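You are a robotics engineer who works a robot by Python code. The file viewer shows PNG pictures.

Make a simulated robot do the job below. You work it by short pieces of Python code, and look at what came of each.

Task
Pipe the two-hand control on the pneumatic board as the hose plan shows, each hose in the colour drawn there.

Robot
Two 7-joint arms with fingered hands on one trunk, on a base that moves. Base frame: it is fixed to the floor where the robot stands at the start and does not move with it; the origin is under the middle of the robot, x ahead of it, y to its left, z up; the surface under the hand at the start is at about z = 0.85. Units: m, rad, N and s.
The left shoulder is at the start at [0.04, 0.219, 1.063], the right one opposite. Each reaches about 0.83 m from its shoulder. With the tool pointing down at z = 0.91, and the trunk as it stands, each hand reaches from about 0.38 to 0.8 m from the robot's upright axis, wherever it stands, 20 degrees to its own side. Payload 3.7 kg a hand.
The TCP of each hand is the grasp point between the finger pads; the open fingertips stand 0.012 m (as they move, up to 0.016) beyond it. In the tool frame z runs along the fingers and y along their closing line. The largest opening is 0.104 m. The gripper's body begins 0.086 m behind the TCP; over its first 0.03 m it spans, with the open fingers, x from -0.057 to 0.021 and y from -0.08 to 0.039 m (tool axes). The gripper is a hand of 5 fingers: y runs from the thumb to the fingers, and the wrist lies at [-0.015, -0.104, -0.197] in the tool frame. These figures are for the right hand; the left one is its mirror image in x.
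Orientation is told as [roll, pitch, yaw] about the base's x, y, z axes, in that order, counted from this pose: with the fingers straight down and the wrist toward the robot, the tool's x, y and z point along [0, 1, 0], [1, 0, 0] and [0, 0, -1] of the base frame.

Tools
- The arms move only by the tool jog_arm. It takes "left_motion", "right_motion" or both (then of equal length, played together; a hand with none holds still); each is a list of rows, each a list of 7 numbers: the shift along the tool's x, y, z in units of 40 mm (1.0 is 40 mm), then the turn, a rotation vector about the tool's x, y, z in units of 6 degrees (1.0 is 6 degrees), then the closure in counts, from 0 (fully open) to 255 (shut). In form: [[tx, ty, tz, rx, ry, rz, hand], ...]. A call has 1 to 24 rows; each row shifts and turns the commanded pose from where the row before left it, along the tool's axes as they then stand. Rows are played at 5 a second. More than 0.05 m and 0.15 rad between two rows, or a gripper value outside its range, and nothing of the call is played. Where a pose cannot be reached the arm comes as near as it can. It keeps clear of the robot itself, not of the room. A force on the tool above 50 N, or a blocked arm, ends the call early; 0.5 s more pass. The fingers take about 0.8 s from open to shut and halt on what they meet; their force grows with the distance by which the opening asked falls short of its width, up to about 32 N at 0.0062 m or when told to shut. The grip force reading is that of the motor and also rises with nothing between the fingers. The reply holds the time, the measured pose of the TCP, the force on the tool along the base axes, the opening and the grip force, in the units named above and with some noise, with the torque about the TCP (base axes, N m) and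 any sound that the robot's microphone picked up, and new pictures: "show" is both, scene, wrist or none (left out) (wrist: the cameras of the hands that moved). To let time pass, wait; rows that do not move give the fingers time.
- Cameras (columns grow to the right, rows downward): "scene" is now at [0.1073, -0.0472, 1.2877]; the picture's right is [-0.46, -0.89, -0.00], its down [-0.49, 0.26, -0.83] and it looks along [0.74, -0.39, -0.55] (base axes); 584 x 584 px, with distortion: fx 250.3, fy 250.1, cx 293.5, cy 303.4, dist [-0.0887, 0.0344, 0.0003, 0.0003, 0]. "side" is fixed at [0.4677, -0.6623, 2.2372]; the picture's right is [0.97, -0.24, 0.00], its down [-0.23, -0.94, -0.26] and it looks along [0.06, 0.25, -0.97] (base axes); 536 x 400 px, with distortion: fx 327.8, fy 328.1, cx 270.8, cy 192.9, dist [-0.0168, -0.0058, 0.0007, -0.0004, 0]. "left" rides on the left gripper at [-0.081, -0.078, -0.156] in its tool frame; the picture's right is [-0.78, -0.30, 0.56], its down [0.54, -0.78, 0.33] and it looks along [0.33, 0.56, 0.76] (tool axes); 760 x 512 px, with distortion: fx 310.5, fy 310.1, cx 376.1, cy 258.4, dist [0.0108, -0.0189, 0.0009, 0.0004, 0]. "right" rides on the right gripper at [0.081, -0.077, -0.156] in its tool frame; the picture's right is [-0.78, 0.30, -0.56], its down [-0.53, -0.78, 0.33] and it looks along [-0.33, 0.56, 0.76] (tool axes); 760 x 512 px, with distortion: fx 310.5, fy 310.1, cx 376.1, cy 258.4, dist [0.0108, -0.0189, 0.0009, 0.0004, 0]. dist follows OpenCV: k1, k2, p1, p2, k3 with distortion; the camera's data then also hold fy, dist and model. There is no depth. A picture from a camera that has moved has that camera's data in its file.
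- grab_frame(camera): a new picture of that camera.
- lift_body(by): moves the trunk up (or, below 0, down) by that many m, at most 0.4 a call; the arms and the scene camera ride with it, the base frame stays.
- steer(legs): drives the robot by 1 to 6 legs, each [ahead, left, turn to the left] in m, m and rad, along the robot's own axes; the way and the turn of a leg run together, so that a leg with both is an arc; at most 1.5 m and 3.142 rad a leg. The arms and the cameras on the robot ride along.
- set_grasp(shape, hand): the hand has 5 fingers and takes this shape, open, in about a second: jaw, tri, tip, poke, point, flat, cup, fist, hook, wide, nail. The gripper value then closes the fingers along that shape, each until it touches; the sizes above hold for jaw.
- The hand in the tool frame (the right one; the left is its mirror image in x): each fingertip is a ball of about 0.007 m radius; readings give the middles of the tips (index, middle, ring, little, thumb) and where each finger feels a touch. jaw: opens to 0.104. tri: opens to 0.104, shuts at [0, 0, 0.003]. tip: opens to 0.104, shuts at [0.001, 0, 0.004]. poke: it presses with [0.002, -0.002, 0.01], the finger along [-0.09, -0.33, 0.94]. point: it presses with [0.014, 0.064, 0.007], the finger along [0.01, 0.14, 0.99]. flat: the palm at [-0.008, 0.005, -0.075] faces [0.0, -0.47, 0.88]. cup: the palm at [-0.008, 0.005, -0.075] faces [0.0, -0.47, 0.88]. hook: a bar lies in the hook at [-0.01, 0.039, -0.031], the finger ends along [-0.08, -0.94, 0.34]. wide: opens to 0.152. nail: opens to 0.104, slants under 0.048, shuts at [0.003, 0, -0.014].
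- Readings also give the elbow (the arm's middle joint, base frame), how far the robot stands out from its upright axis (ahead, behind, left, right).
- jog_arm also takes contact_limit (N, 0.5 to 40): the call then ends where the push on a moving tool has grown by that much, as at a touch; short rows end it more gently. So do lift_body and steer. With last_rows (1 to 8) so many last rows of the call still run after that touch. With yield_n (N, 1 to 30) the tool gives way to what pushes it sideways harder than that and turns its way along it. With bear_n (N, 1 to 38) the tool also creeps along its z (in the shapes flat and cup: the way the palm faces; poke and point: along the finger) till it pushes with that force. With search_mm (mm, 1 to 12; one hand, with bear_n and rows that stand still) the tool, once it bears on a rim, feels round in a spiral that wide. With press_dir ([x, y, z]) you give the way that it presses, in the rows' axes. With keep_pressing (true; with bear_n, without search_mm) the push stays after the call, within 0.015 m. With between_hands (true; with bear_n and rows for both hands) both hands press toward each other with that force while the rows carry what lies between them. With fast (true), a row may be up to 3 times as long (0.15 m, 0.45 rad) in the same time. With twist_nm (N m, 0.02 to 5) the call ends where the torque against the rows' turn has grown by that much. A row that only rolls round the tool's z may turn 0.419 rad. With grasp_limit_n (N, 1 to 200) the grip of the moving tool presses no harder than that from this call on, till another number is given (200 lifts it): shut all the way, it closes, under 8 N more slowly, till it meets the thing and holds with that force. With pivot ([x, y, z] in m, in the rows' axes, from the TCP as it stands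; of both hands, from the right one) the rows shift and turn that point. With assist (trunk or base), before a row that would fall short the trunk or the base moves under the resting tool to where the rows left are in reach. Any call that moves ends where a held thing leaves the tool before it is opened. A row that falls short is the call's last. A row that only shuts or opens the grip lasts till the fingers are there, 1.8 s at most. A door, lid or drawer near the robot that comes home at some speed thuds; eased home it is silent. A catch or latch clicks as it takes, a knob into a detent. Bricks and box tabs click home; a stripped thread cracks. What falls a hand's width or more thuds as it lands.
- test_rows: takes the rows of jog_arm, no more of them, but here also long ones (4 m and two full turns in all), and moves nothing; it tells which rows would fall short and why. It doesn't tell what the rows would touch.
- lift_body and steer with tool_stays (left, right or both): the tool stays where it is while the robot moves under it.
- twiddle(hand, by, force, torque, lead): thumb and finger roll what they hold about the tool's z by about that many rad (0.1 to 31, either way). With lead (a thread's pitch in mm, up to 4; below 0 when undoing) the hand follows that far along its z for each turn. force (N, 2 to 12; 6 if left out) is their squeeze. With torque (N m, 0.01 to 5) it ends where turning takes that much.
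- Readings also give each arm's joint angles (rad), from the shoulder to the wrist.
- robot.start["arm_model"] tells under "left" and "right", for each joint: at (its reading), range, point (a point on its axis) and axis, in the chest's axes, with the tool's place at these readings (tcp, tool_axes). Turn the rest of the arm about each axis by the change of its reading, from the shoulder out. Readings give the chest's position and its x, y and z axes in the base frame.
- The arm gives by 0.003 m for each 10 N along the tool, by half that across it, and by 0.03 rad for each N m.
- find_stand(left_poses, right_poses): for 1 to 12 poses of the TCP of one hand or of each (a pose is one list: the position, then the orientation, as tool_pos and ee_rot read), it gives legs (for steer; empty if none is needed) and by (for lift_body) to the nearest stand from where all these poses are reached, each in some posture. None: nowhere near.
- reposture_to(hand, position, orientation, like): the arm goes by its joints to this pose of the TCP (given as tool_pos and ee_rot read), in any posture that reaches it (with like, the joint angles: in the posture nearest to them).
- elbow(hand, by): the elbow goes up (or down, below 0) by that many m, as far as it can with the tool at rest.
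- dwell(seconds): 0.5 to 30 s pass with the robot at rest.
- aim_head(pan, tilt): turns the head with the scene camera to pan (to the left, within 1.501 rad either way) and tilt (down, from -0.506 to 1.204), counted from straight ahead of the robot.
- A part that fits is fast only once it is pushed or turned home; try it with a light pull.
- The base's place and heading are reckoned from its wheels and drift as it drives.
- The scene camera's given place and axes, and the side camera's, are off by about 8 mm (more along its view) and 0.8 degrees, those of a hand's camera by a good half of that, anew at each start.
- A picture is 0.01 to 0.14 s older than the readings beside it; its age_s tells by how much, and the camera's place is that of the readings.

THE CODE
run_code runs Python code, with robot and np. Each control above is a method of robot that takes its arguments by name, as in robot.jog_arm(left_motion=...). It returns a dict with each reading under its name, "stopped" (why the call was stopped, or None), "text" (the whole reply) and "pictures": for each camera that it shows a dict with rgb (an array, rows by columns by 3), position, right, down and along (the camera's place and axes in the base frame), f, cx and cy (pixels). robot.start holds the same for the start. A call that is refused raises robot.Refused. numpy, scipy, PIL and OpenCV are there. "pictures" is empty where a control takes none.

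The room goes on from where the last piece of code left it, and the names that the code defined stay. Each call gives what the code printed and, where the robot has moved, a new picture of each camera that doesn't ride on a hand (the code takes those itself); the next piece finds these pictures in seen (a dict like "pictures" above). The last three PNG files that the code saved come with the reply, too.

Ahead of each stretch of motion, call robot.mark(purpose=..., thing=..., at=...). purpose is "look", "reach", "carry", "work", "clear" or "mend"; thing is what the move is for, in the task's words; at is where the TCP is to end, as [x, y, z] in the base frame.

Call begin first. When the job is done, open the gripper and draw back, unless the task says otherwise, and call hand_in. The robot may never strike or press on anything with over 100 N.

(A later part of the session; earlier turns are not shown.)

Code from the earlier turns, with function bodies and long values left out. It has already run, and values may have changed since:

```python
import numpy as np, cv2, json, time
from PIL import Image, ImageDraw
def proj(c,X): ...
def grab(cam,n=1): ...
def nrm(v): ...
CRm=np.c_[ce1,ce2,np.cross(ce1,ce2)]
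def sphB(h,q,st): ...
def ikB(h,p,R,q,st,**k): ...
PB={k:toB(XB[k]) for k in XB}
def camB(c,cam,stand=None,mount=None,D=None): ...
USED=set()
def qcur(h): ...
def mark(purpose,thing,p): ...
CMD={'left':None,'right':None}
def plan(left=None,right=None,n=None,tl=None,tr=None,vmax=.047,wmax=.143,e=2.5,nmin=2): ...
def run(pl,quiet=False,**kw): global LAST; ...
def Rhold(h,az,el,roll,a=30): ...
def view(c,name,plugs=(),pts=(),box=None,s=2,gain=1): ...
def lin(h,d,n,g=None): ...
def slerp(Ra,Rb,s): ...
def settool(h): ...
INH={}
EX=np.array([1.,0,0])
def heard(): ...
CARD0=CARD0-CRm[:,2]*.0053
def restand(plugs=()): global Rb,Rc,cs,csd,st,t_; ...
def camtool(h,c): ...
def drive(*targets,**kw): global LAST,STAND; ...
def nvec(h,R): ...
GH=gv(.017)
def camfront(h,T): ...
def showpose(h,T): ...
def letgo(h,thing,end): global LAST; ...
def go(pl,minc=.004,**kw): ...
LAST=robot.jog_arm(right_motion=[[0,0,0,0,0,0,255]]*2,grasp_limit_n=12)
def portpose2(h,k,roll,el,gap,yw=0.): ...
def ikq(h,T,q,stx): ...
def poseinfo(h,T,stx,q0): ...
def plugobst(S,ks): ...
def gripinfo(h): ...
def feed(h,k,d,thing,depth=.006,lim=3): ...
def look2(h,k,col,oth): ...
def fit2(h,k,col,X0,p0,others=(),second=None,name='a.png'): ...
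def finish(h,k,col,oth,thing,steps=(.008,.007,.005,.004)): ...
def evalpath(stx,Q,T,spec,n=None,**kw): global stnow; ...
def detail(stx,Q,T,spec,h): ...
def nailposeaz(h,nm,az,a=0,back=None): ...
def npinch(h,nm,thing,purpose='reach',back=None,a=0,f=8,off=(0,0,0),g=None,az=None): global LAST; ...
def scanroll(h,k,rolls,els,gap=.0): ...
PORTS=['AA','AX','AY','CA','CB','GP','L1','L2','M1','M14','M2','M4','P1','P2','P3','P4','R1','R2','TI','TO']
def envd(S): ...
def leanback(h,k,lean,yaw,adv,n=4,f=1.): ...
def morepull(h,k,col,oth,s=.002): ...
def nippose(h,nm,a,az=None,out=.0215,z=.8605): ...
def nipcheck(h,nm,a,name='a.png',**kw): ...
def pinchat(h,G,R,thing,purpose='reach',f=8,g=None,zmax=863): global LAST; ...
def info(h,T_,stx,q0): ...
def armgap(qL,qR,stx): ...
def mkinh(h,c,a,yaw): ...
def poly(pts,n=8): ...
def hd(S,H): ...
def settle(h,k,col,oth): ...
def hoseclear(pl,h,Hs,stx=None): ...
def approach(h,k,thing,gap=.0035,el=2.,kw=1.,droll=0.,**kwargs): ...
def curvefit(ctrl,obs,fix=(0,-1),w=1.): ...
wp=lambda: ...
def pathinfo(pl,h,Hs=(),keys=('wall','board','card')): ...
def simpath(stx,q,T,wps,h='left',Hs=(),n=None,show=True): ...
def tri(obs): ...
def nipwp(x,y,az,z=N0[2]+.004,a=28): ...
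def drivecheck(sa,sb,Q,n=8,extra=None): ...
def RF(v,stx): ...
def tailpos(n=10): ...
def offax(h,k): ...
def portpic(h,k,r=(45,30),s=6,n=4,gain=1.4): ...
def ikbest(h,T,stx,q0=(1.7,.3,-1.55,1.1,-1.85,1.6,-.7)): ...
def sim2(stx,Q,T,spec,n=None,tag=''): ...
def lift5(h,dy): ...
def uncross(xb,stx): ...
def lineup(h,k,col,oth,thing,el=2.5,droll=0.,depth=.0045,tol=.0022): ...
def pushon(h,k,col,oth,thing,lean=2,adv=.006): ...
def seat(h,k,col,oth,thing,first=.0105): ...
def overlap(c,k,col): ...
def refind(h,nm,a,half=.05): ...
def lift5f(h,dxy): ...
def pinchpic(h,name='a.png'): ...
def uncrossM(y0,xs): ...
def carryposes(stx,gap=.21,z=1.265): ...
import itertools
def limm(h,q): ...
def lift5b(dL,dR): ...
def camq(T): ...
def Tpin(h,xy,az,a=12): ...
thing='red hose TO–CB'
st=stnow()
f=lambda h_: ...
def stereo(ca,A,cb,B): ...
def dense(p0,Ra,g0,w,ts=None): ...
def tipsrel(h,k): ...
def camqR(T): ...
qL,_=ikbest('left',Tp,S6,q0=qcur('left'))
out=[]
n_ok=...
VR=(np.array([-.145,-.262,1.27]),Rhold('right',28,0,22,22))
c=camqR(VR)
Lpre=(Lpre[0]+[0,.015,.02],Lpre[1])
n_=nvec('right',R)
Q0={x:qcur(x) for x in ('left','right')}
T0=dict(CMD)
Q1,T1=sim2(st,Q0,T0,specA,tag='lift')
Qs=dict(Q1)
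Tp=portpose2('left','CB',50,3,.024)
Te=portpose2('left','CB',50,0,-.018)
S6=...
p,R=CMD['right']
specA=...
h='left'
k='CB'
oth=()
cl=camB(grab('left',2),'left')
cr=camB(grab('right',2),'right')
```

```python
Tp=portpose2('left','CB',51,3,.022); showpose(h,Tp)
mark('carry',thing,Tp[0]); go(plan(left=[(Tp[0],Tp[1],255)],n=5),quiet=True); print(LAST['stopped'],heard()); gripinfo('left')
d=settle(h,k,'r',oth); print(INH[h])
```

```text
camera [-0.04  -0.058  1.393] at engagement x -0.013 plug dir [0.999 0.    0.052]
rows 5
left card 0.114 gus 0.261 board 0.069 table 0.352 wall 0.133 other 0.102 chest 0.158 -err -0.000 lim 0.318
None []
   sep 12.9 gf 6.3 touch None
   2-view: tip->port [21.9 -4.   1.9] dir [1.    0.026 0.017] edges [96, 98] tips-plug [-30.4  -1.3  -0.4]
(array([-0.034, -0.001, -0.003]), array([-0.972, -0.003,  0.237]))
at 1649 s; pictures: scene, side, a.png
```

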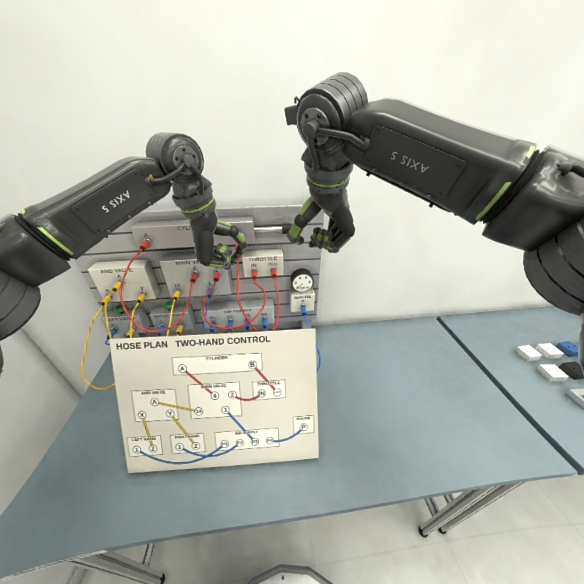

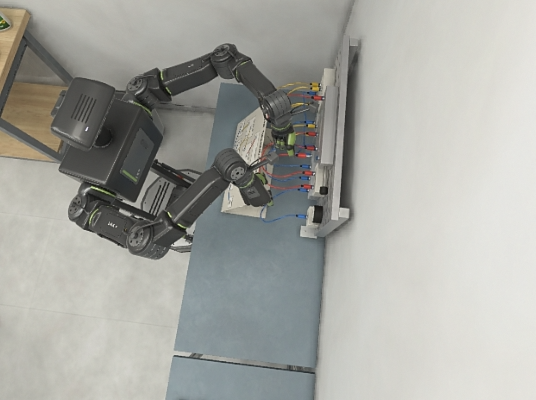

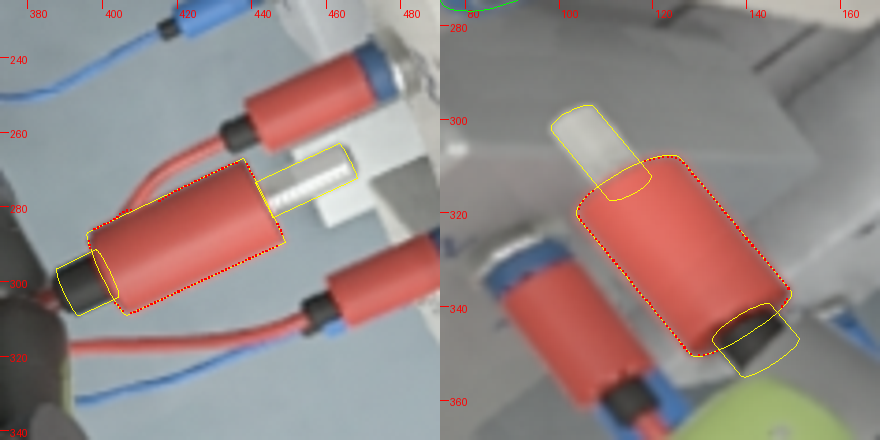

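```python
d=lineup(h,k,'r',oth,thing,el=2.)
```

```text
camera [-0.025 -0.061  1.395] at engagement x -0.015 plug dir [ 0.999 -0.     0.035]
rows 3
left card 0.117 gus 0.262 board 0.054 table 0.352 wall 0.118 other 0.107 chest 0.154 -err -0.000 lim 0.373
   2-view: tip->port [3.3 3.3 0. ] dir [1.    0.006 0.03 ] edges [101, 99] tips-plug [-30.1  -0.2  -1.2]
(array([ 0. ,  0.2, -0.6]), array([-0.049, -0.029, -0.013]))
at 1651 s; pictures: scene, side, a.png
```

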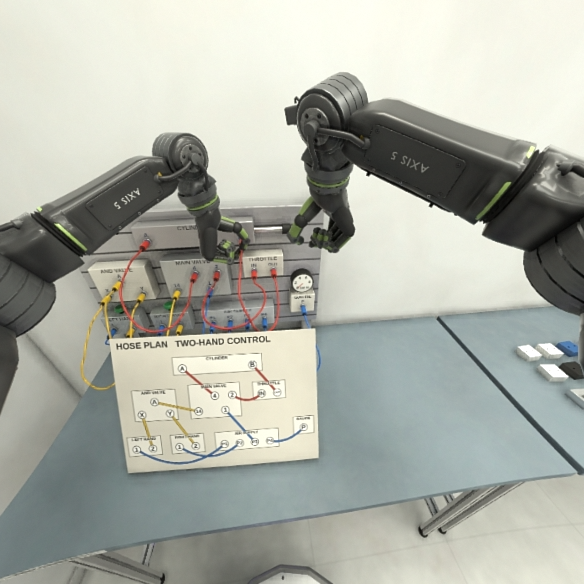

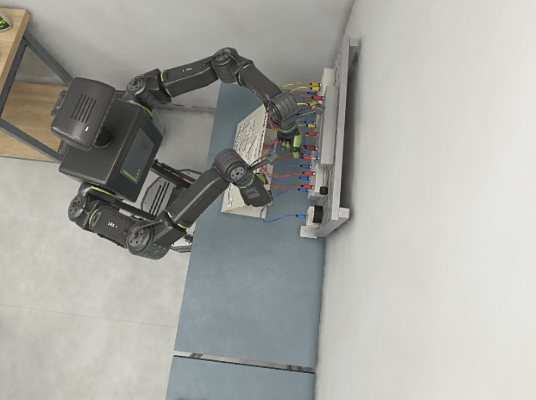

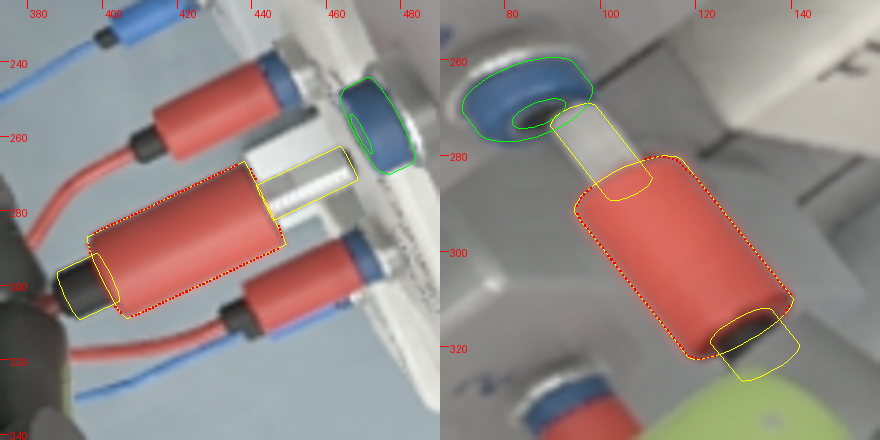

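```python
mark('carry',thing,CMD[h][0]+[0,.0025,0]); run(lin(h,[0,.0025,0],2),quiet=True); d=settle(h,k,'r',oth)
if np.linalg.norm(d[1:])<.0018 and d[0]>.002:
    feed(h,k,d*[1,.8,.8],thing,depth=.0045); print(LAST['stopped'])
    if CMD[h] is None: settool(h)
    d=look2(h,k,'r',oth); tipsrel(h,k)
```

```text
2-view: tip->port [ 3.7  0.6 -0.8] dir [0.999 0.005 0.036] edges [104, 93] tips-plug [-29.5  -0.    0.3]
None
   2-view: tip->port [-1.9 -0.2  0. ] dir [1.    0.    0.012] edges [103, 100] tips-plug [-29.2  -0.9  -0.1]
   (array([-1.9, -0.1, -0.3]), array([0.002, 0.001, 0.01 ]))
   sep 12.9 gf 9.0 touch None
tips rel port [[-52.3, 3.2, -5.5], [-54.3, -4.7, 4.7]] boot end [-43.4   0.2  -0.6]
at 1654 s; pictures: scene, side, a.png
```

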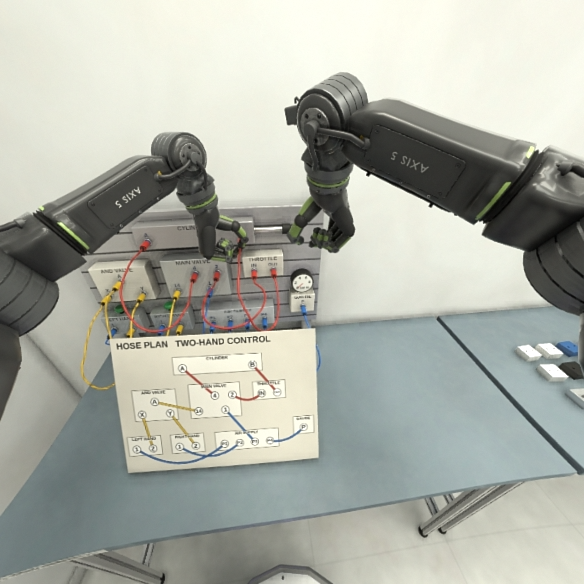

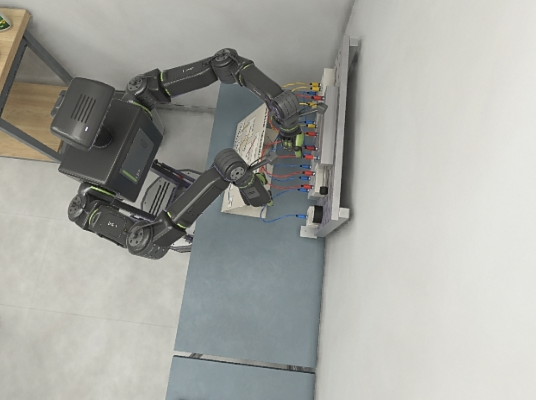

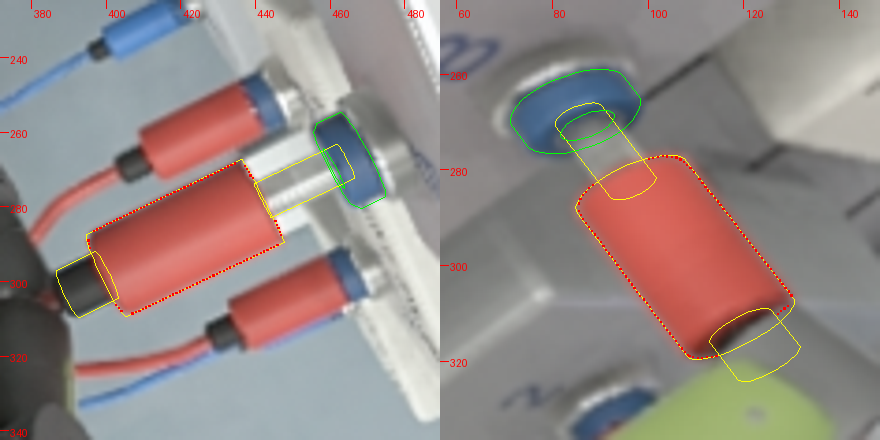

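```python
d=pushon(h,k,'r',oth,thing,lean=1,adv=.006); tipsrel(h,k)
```

```text
rows 4
left card 0.131 gus 0.268 board 0.039 table 0.350 wall 0.105 other 0.104 chest 0.149 -err -0.000 lim 0.377
None []
   2-view: tip->port [-6.6 -0.1 -0.1] dir [1.    0.002 0.001] edges [103, 93] tips-plug [-28.9   0.2   0. ]
   (array([-3.9,  0. ,  0.7]), array([-0.001, -0.022,  0.006]))
   sep 8.0 gf 23.7 touch None
[-0.011 -0.06   1.396] tips off axis [0.3 0.1]
tips rel port [[-46.9, 2.5, -3.2], [-49.7, -2.0, 3.4]] boot end [-38.8   0.    0. ]
at 1655 s; pictures: scene, side, a.png
```

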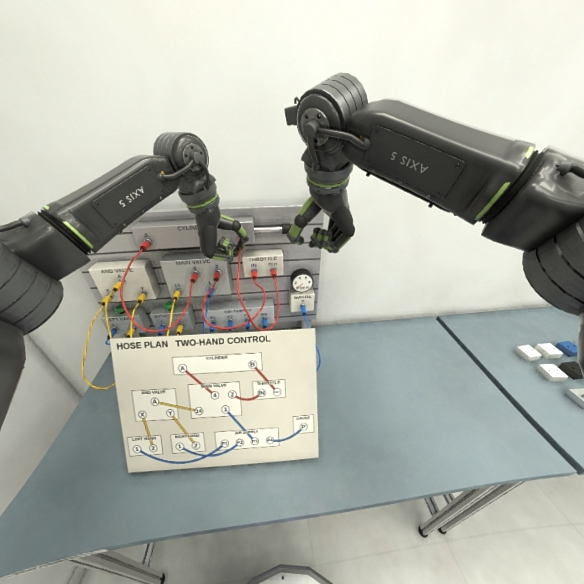

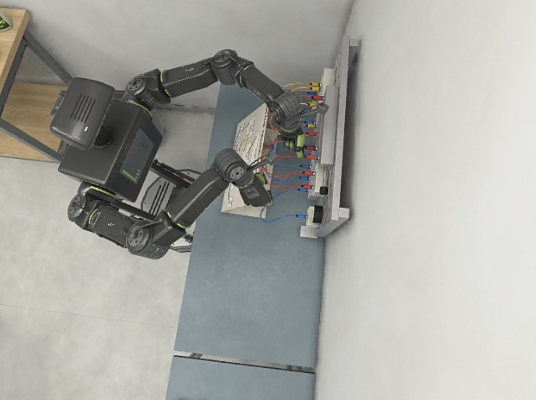

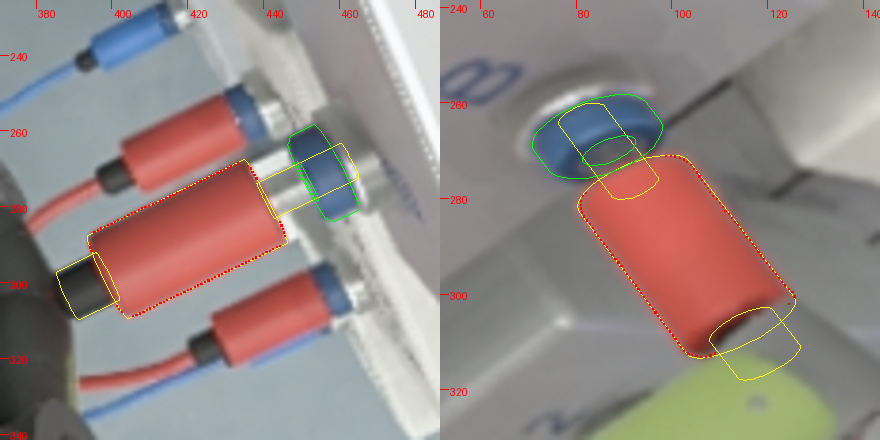

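```python
ok=seat(h,k,'r',oth,thing,first=.0105); print(ok,len(USED))
```

```text
['heard: snap']
   2-view: tip->port [-12.4  -0.1   0.3] dir [ 1.     0.027 -0.006] edges [100, 90] tips-plug [-27.3  -0.7   0.5]
   (array([-13.9,   1.4,  -0.5]), array([-0.005, -0.049, -0.026]))
   sep 8.0 gf 24.2 touch [[-0.0071, -0.001, -0.0111], None, None, None, [-0.0077, -0.0036, -0.0117]]
   pull [ 3.5 -0.7 -0.1] []
   2-view: tip->port [-12.2  -0.1   0.1] dir [1.    0.    0.017] edges [103, 100] tips-plug [-30.1  -0.6  -0.6]
   (array([ 3.5, -0.7, -0.1]), array([-0.007,  0.038, -0.003]))
   sep 8.0 gf 18.1 touch None
   2-view: tip->port [-12.   -0.    0.2] dir [ 1.    -0.02   0.023] edges [97, 100] tips-plug [-31.5  -0.3   0.2]
   (array([ 9.4, -1.3,  1. ]), array([-0.029,  0.059,  0.053]))
   sep 7.5 gf 23.8 touch None
CB HOLDS
True 20
at 1658 s; pictures: scene, side, a.png
```

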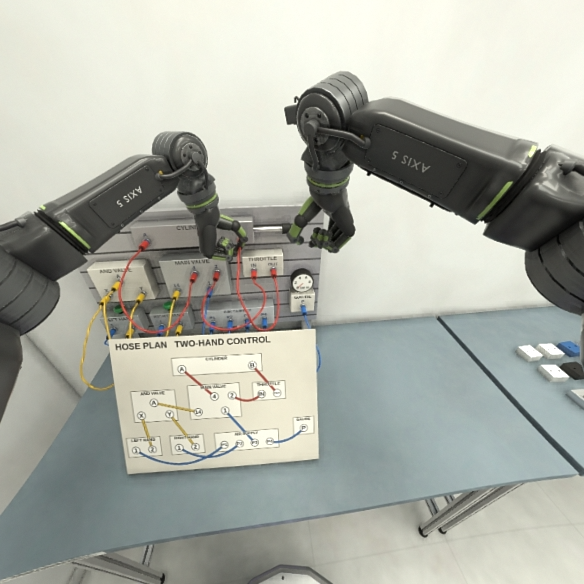

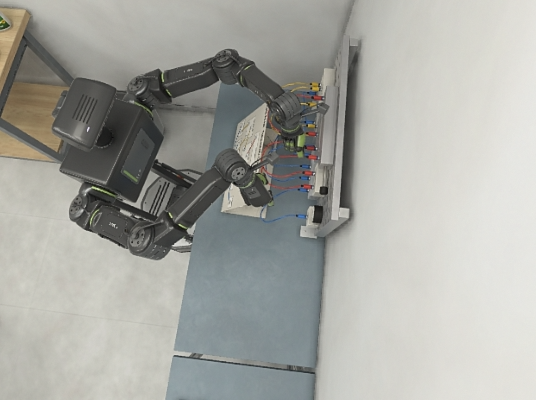

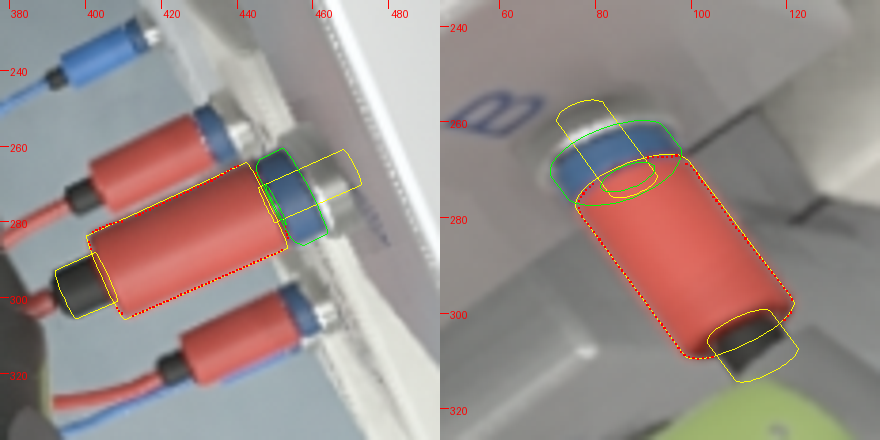

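```python
endL=(np.array([-.17,.0,1.32]),Rhold('left',-15,0,30,22))
letgo('left',thing,endL[0]); p,R=CMD['left']; n_=nvec('left',R); print(n_)
pl=plan(left=[(p+n_*.012,R,GH),(p+n_*.05-EX*.012,R,GH),(p+n_*.085-EX*.05+[0,0,.015],slerp(R,endL[1],.4),GH),(endL[0],endL[1],GH)],tl=[.17,.42,.68,1],n=11)
go(pl,quiet=True); print(LAST['stopped'],heard())
cl=camB(grab('left',4),'left'); cr=camB(grab('right',4),'right'); cs=camB(grab('scene',4),'scene')
view(cl,'a.png',box=(200,0,760,470),s=2.4,gain=1.15); view(cr,'b.png',box=(0,150,420,512),s=2.8,gain=1.15); view(cs,'c.png',box=(60,190,350,490),s=4,gain=1.1)
```

```text
[-0.     0.778  0.629]
rows 11
left card 0.133 gus 0.269 board 0.012 table 0.351 wall 0.106 other 0.103 chest 0.150 -err -0.000 lim 0.045
None []
at 1662 s; pictures: scene, side, a.png, b.png, c.png
```

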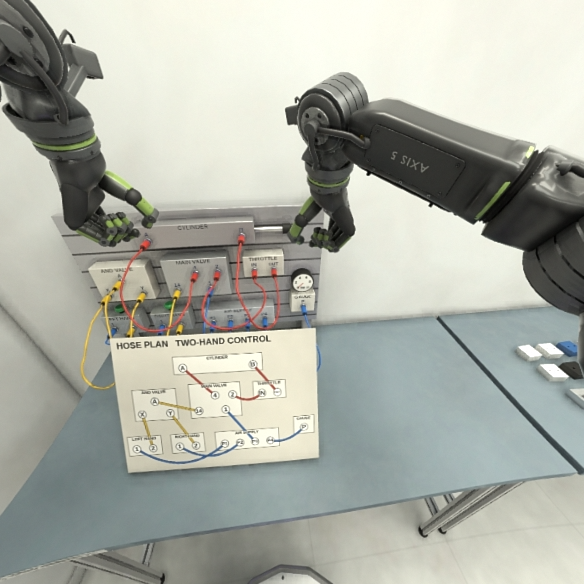

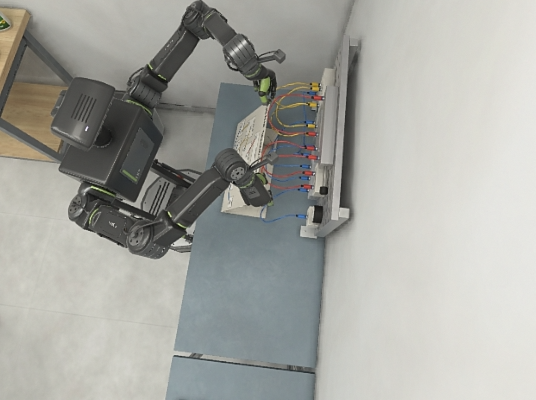

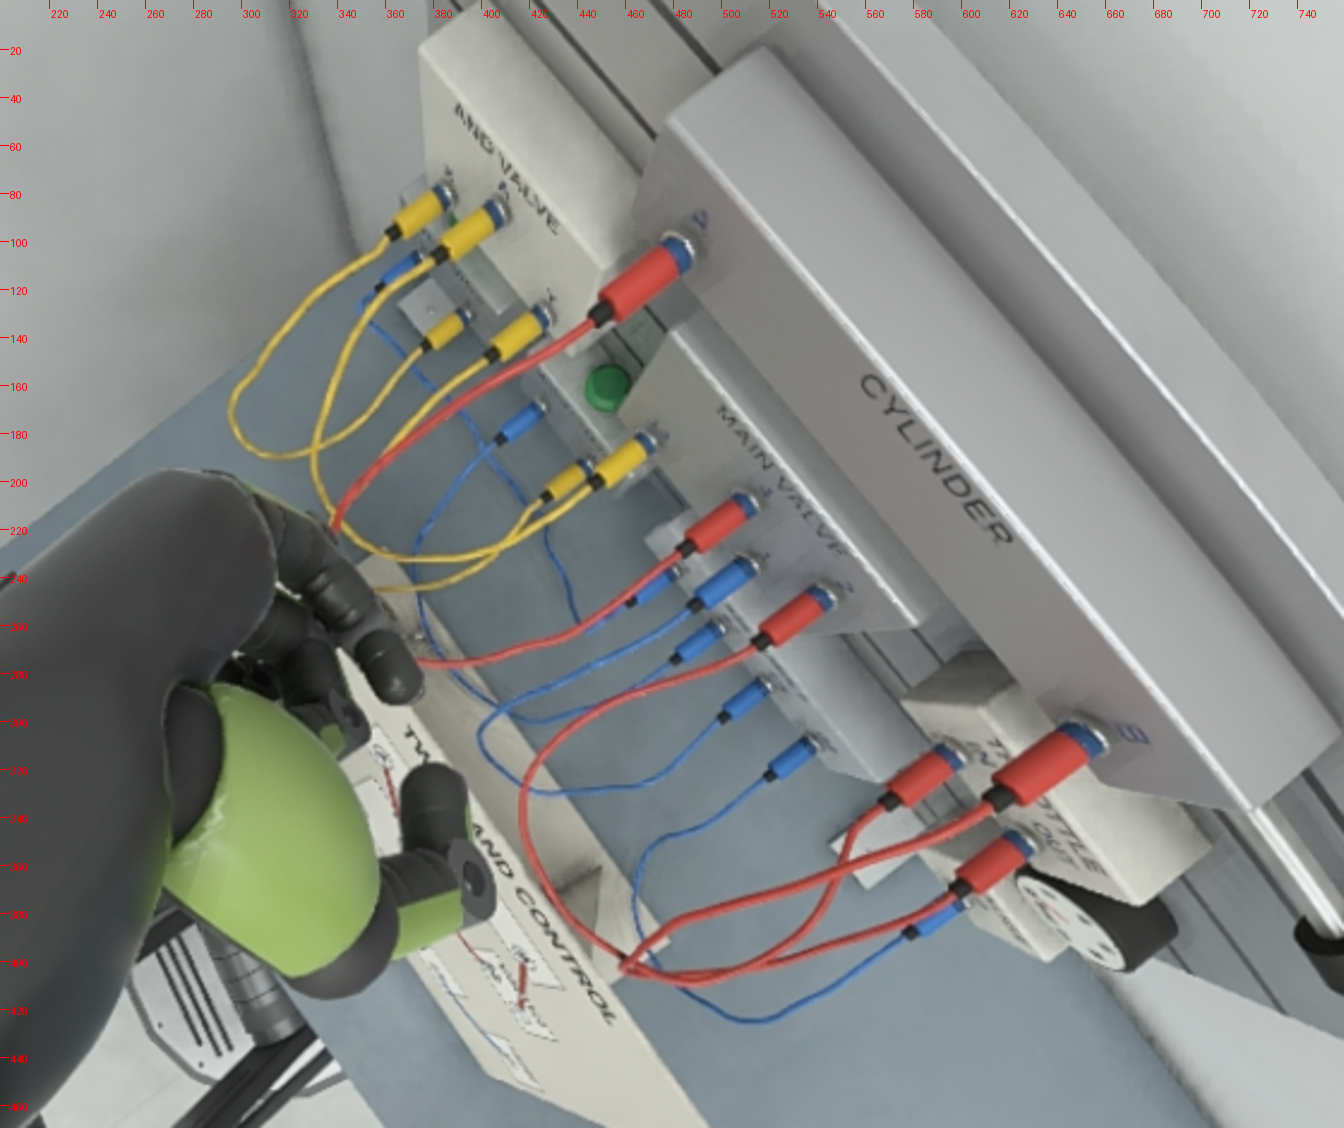

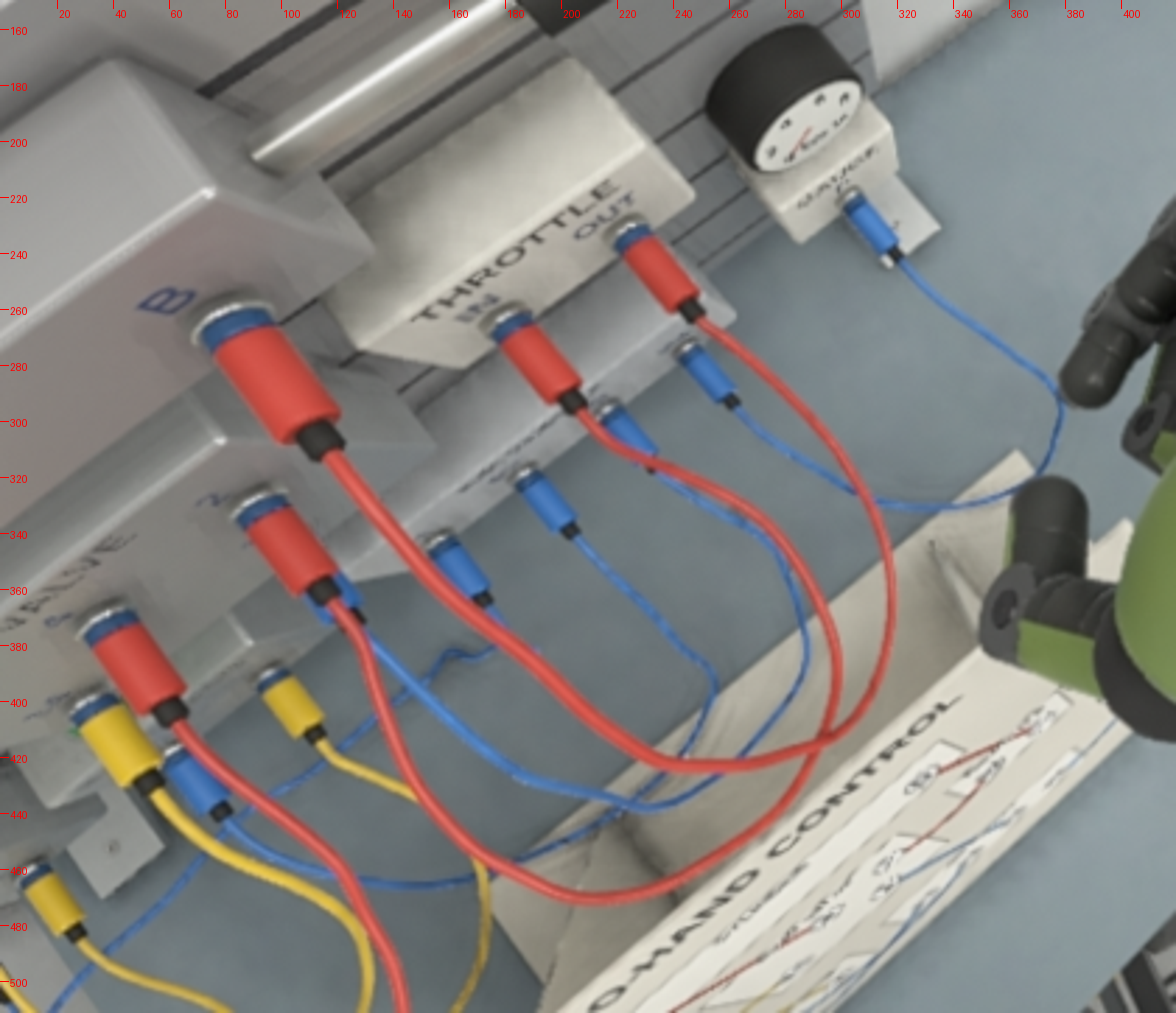

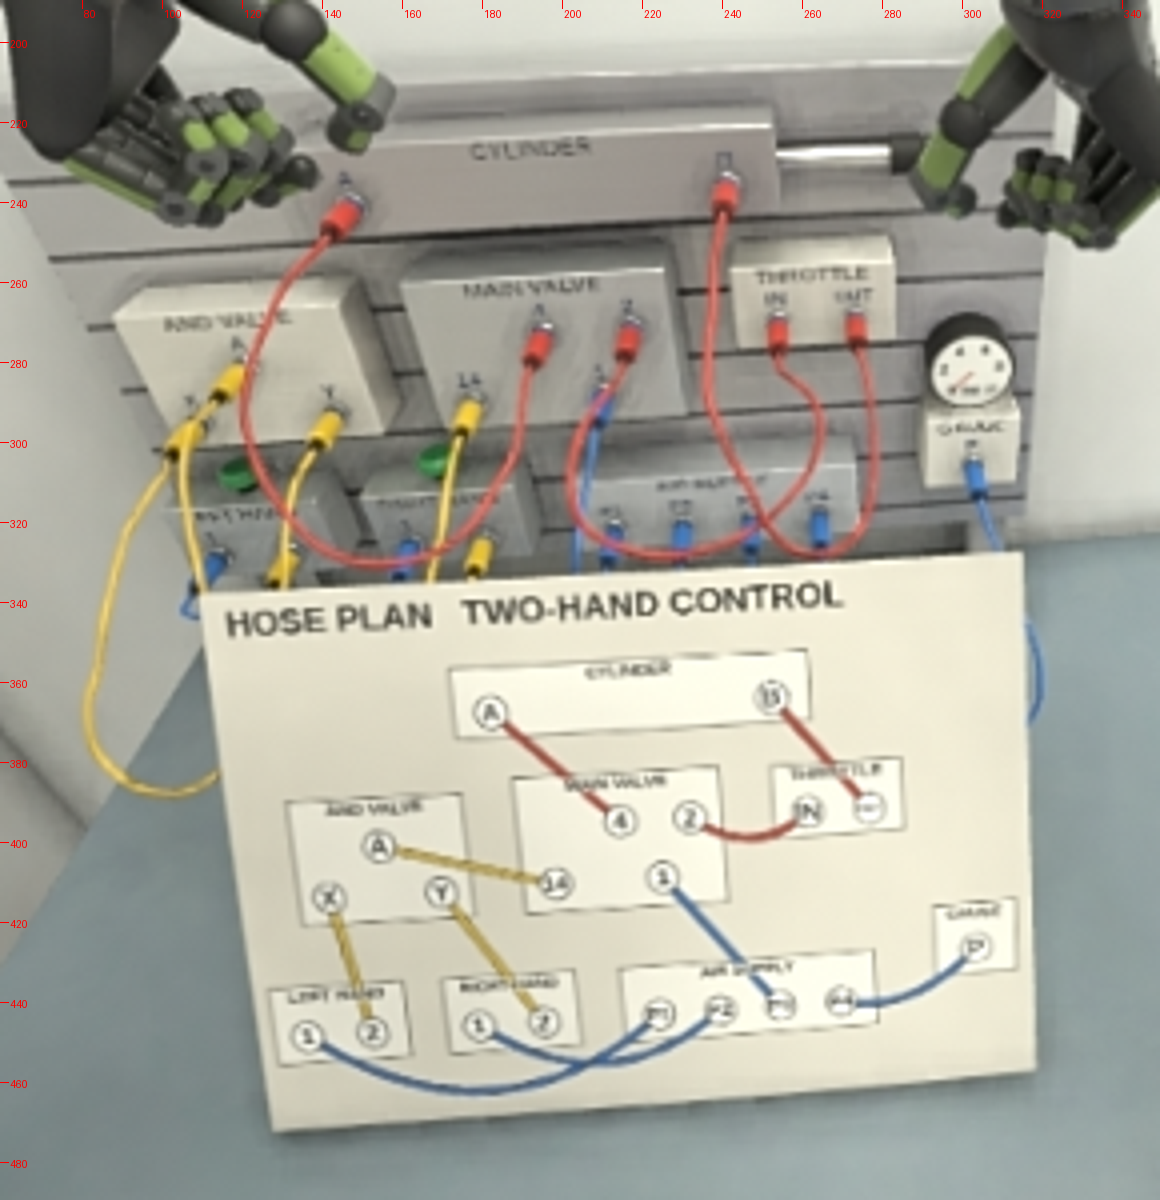

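```python
cl=camB(grab('left',8),'left'); cr=camB(grab('right',8),'right'); tiles=[]
for k_ in PORTS:
    c=cr if k_ in ('GP','P4','TO','P2','P1') else cl
    u=proj(c,PB[k_]-EX*.01)[0]; r=int(max(12,310*.026/np.linalg.norm(PB[k_]-c['position'])))
    im=Image.fromarray(np.clip(np.asarray(c['rgb'],float)*1.2,0,255).astype(np.uint8)).crop((int(u[0])-r,int(u[1])-r,int(u[0])+r,int(u[1])+r)).resize((230,230),Image.BICUBIC); ImageDraw.Draw(im).text((4,4),k_,fill=(255,0,255)); tiles.append(im)
M_=Image.new('RGB',(230*5,230*4))
for i,im in enumerate(tiles): M_.paste(im,(230*(i%5),230*(i//5)))
M_.save('a.png')
cs=camB(grab('scene',3),'scene'); C_=np.array([CARD0+CRm@np.array([a,b,0]) for a,b in ((0,0),(.419,0),(.419,.301),(0,.301))]); print(proj(cs,C_).round(1))
im=Image.fromarray(np.asarray(cs['rgb']).astype(np.uint8)).resize((1168,1168),Image.BICUBIC); dr=ImageDraw.Draw(im); U=(proj(cs,C_)+.5)*2
for u in U: dr.ellipse([u[0]-5,u[1]-5,u[0]+5,u[1]+5],outline=(255,0,255))
im.crop((150,600,750,1000)).save('b.png')
```

```text
[[129.4 473.9]
 [319.9 457.6]
 [316.3 327.8]
 [110.4 339. ]]
at 1662 s; pictures: a.png, b.png
```

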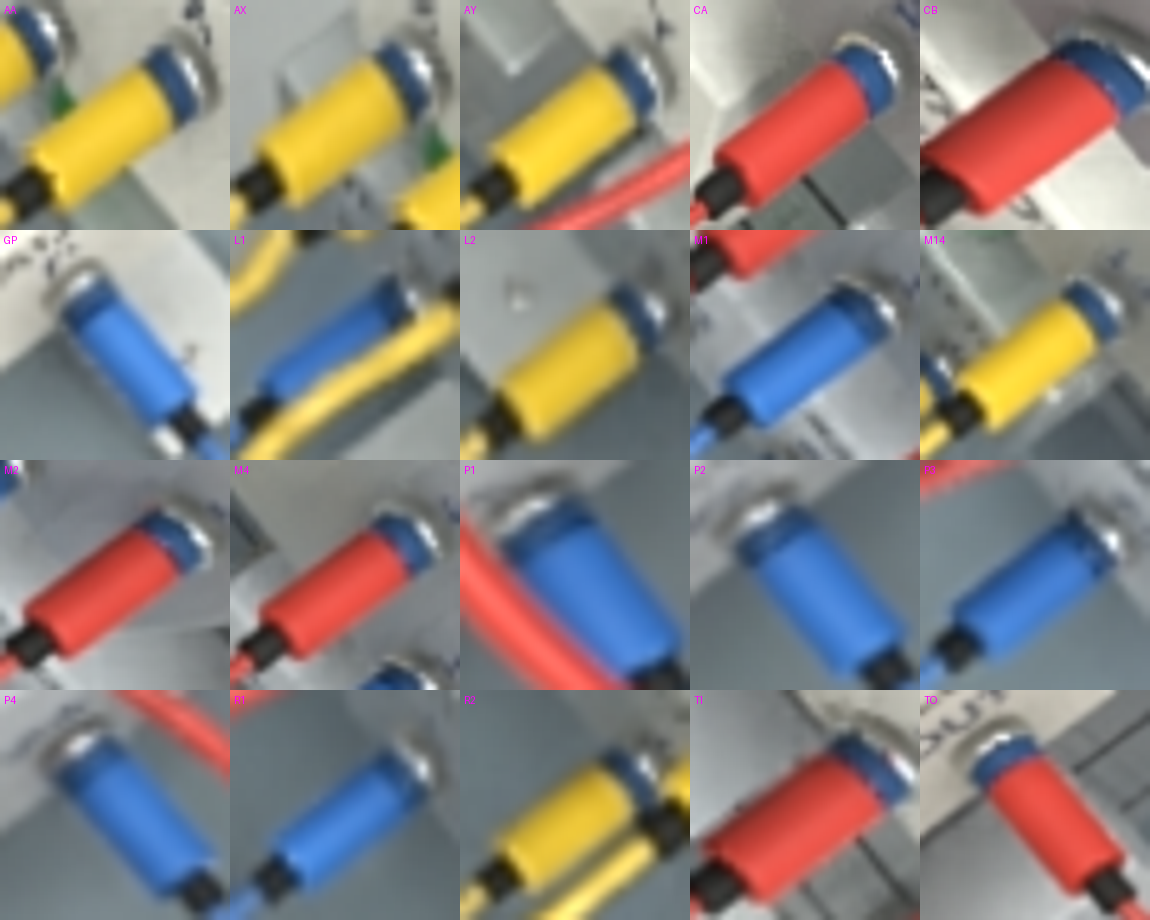

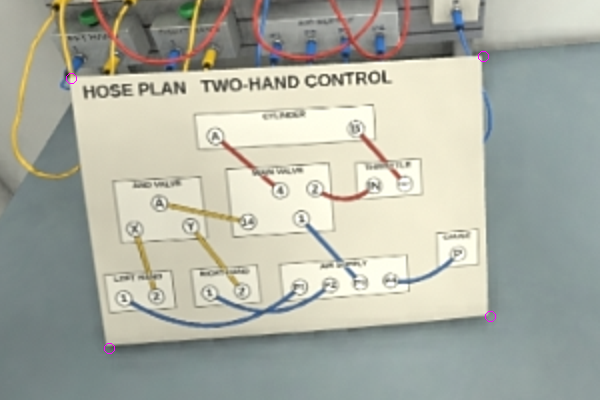

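```python
eL=(np.array([-.27,-.03,1.31]),Rhold('left',-30,0,35,25)); eR=(np.array([-.28,-.40,1.30]),Rhold('right',20,0,30,25))
pl=plan(left=[(eL[0],eL[1],0)],right=[(eR[0],eR[1],0)],n=9)
mark('clear','two-hand control hoses',eL[0]); go(pl,quiet=True); print(LAST['stopped'],heard(),LAST['left_grip_width'],LAST['right_grip_width'],LAST['left_contact_force'],LAST['right_contact_force'])
cs=camB(grab('scene',4),'scene'); view(cs,'a.png',box=(50,190,350,490),s=3.5,gain=1.1)
```

```text
rows 9
left card 0.188 gus 0.326 board 0.160 table 0.354 wall 0.247 other 0.185 chest 0.185 -err -0.000 lim 0.144
right card 0.153 gus 0.291 board 0.139 table 0.393 wall 0.234 other 0.185 chest 0.106 -err -0.000 lim 0.216
None [] 0.0968 0.0936 [0.2, -0.4, 0.1] [-0.3, 0.1, -1.3]
at 1667 s; pictures: scene, side, a.png
```

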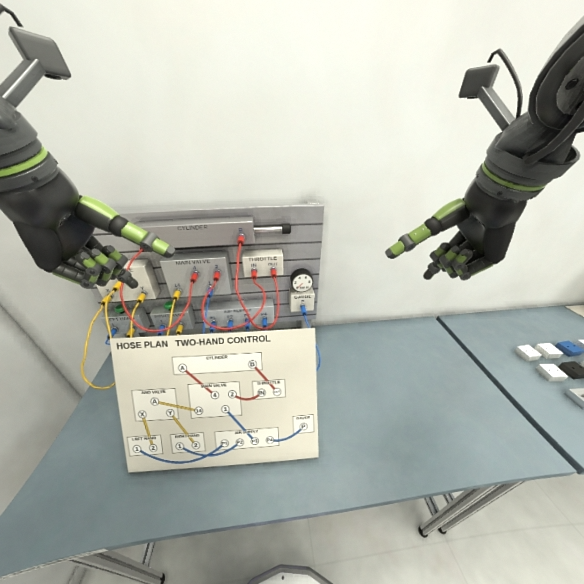

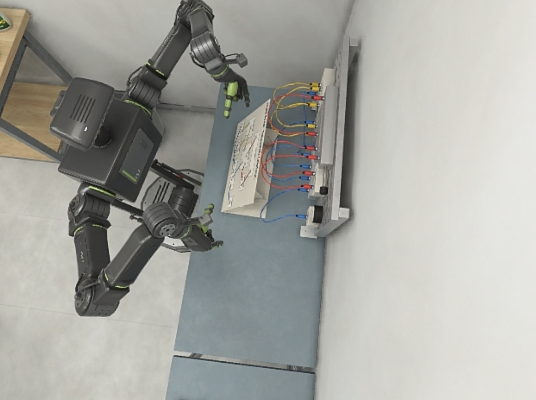

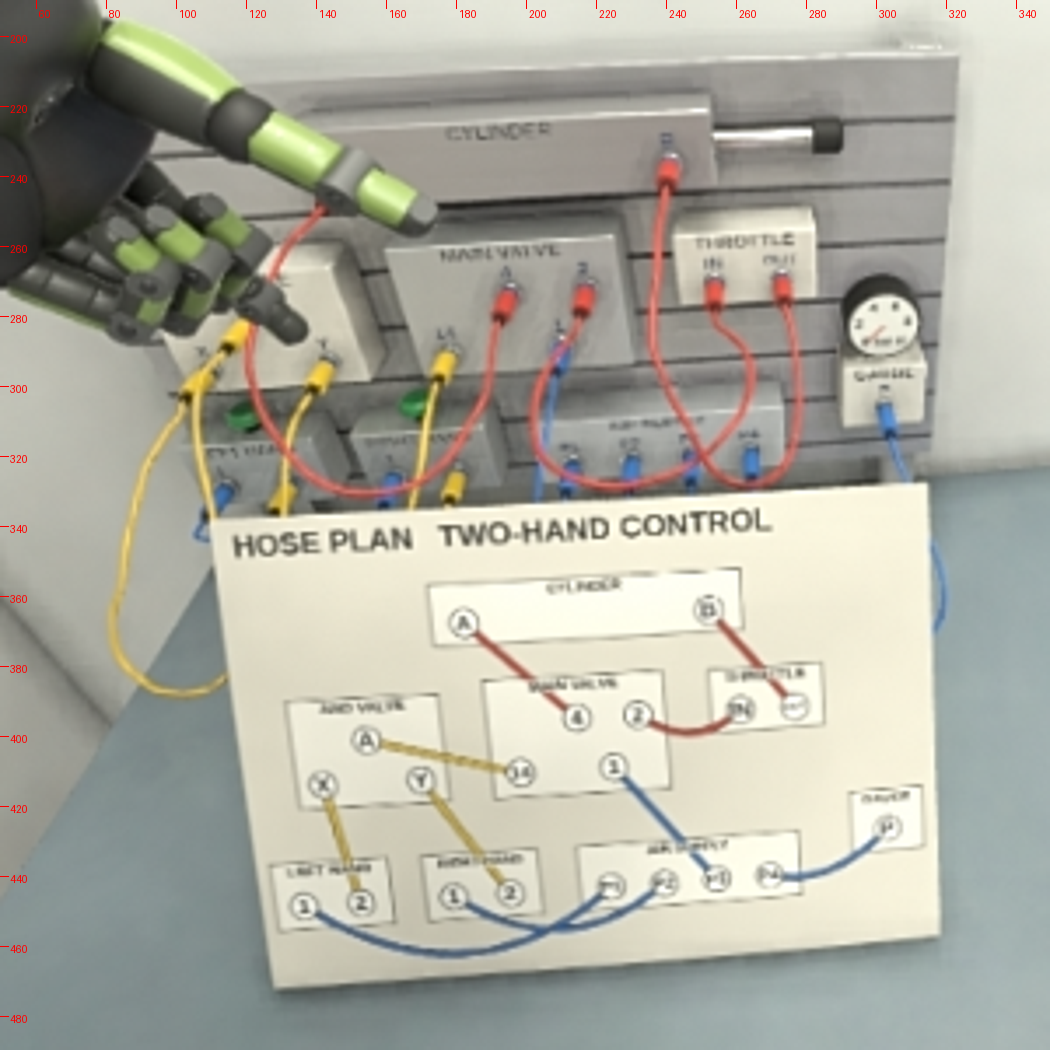

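Request:
hand_in()

```text
Handed in.
```

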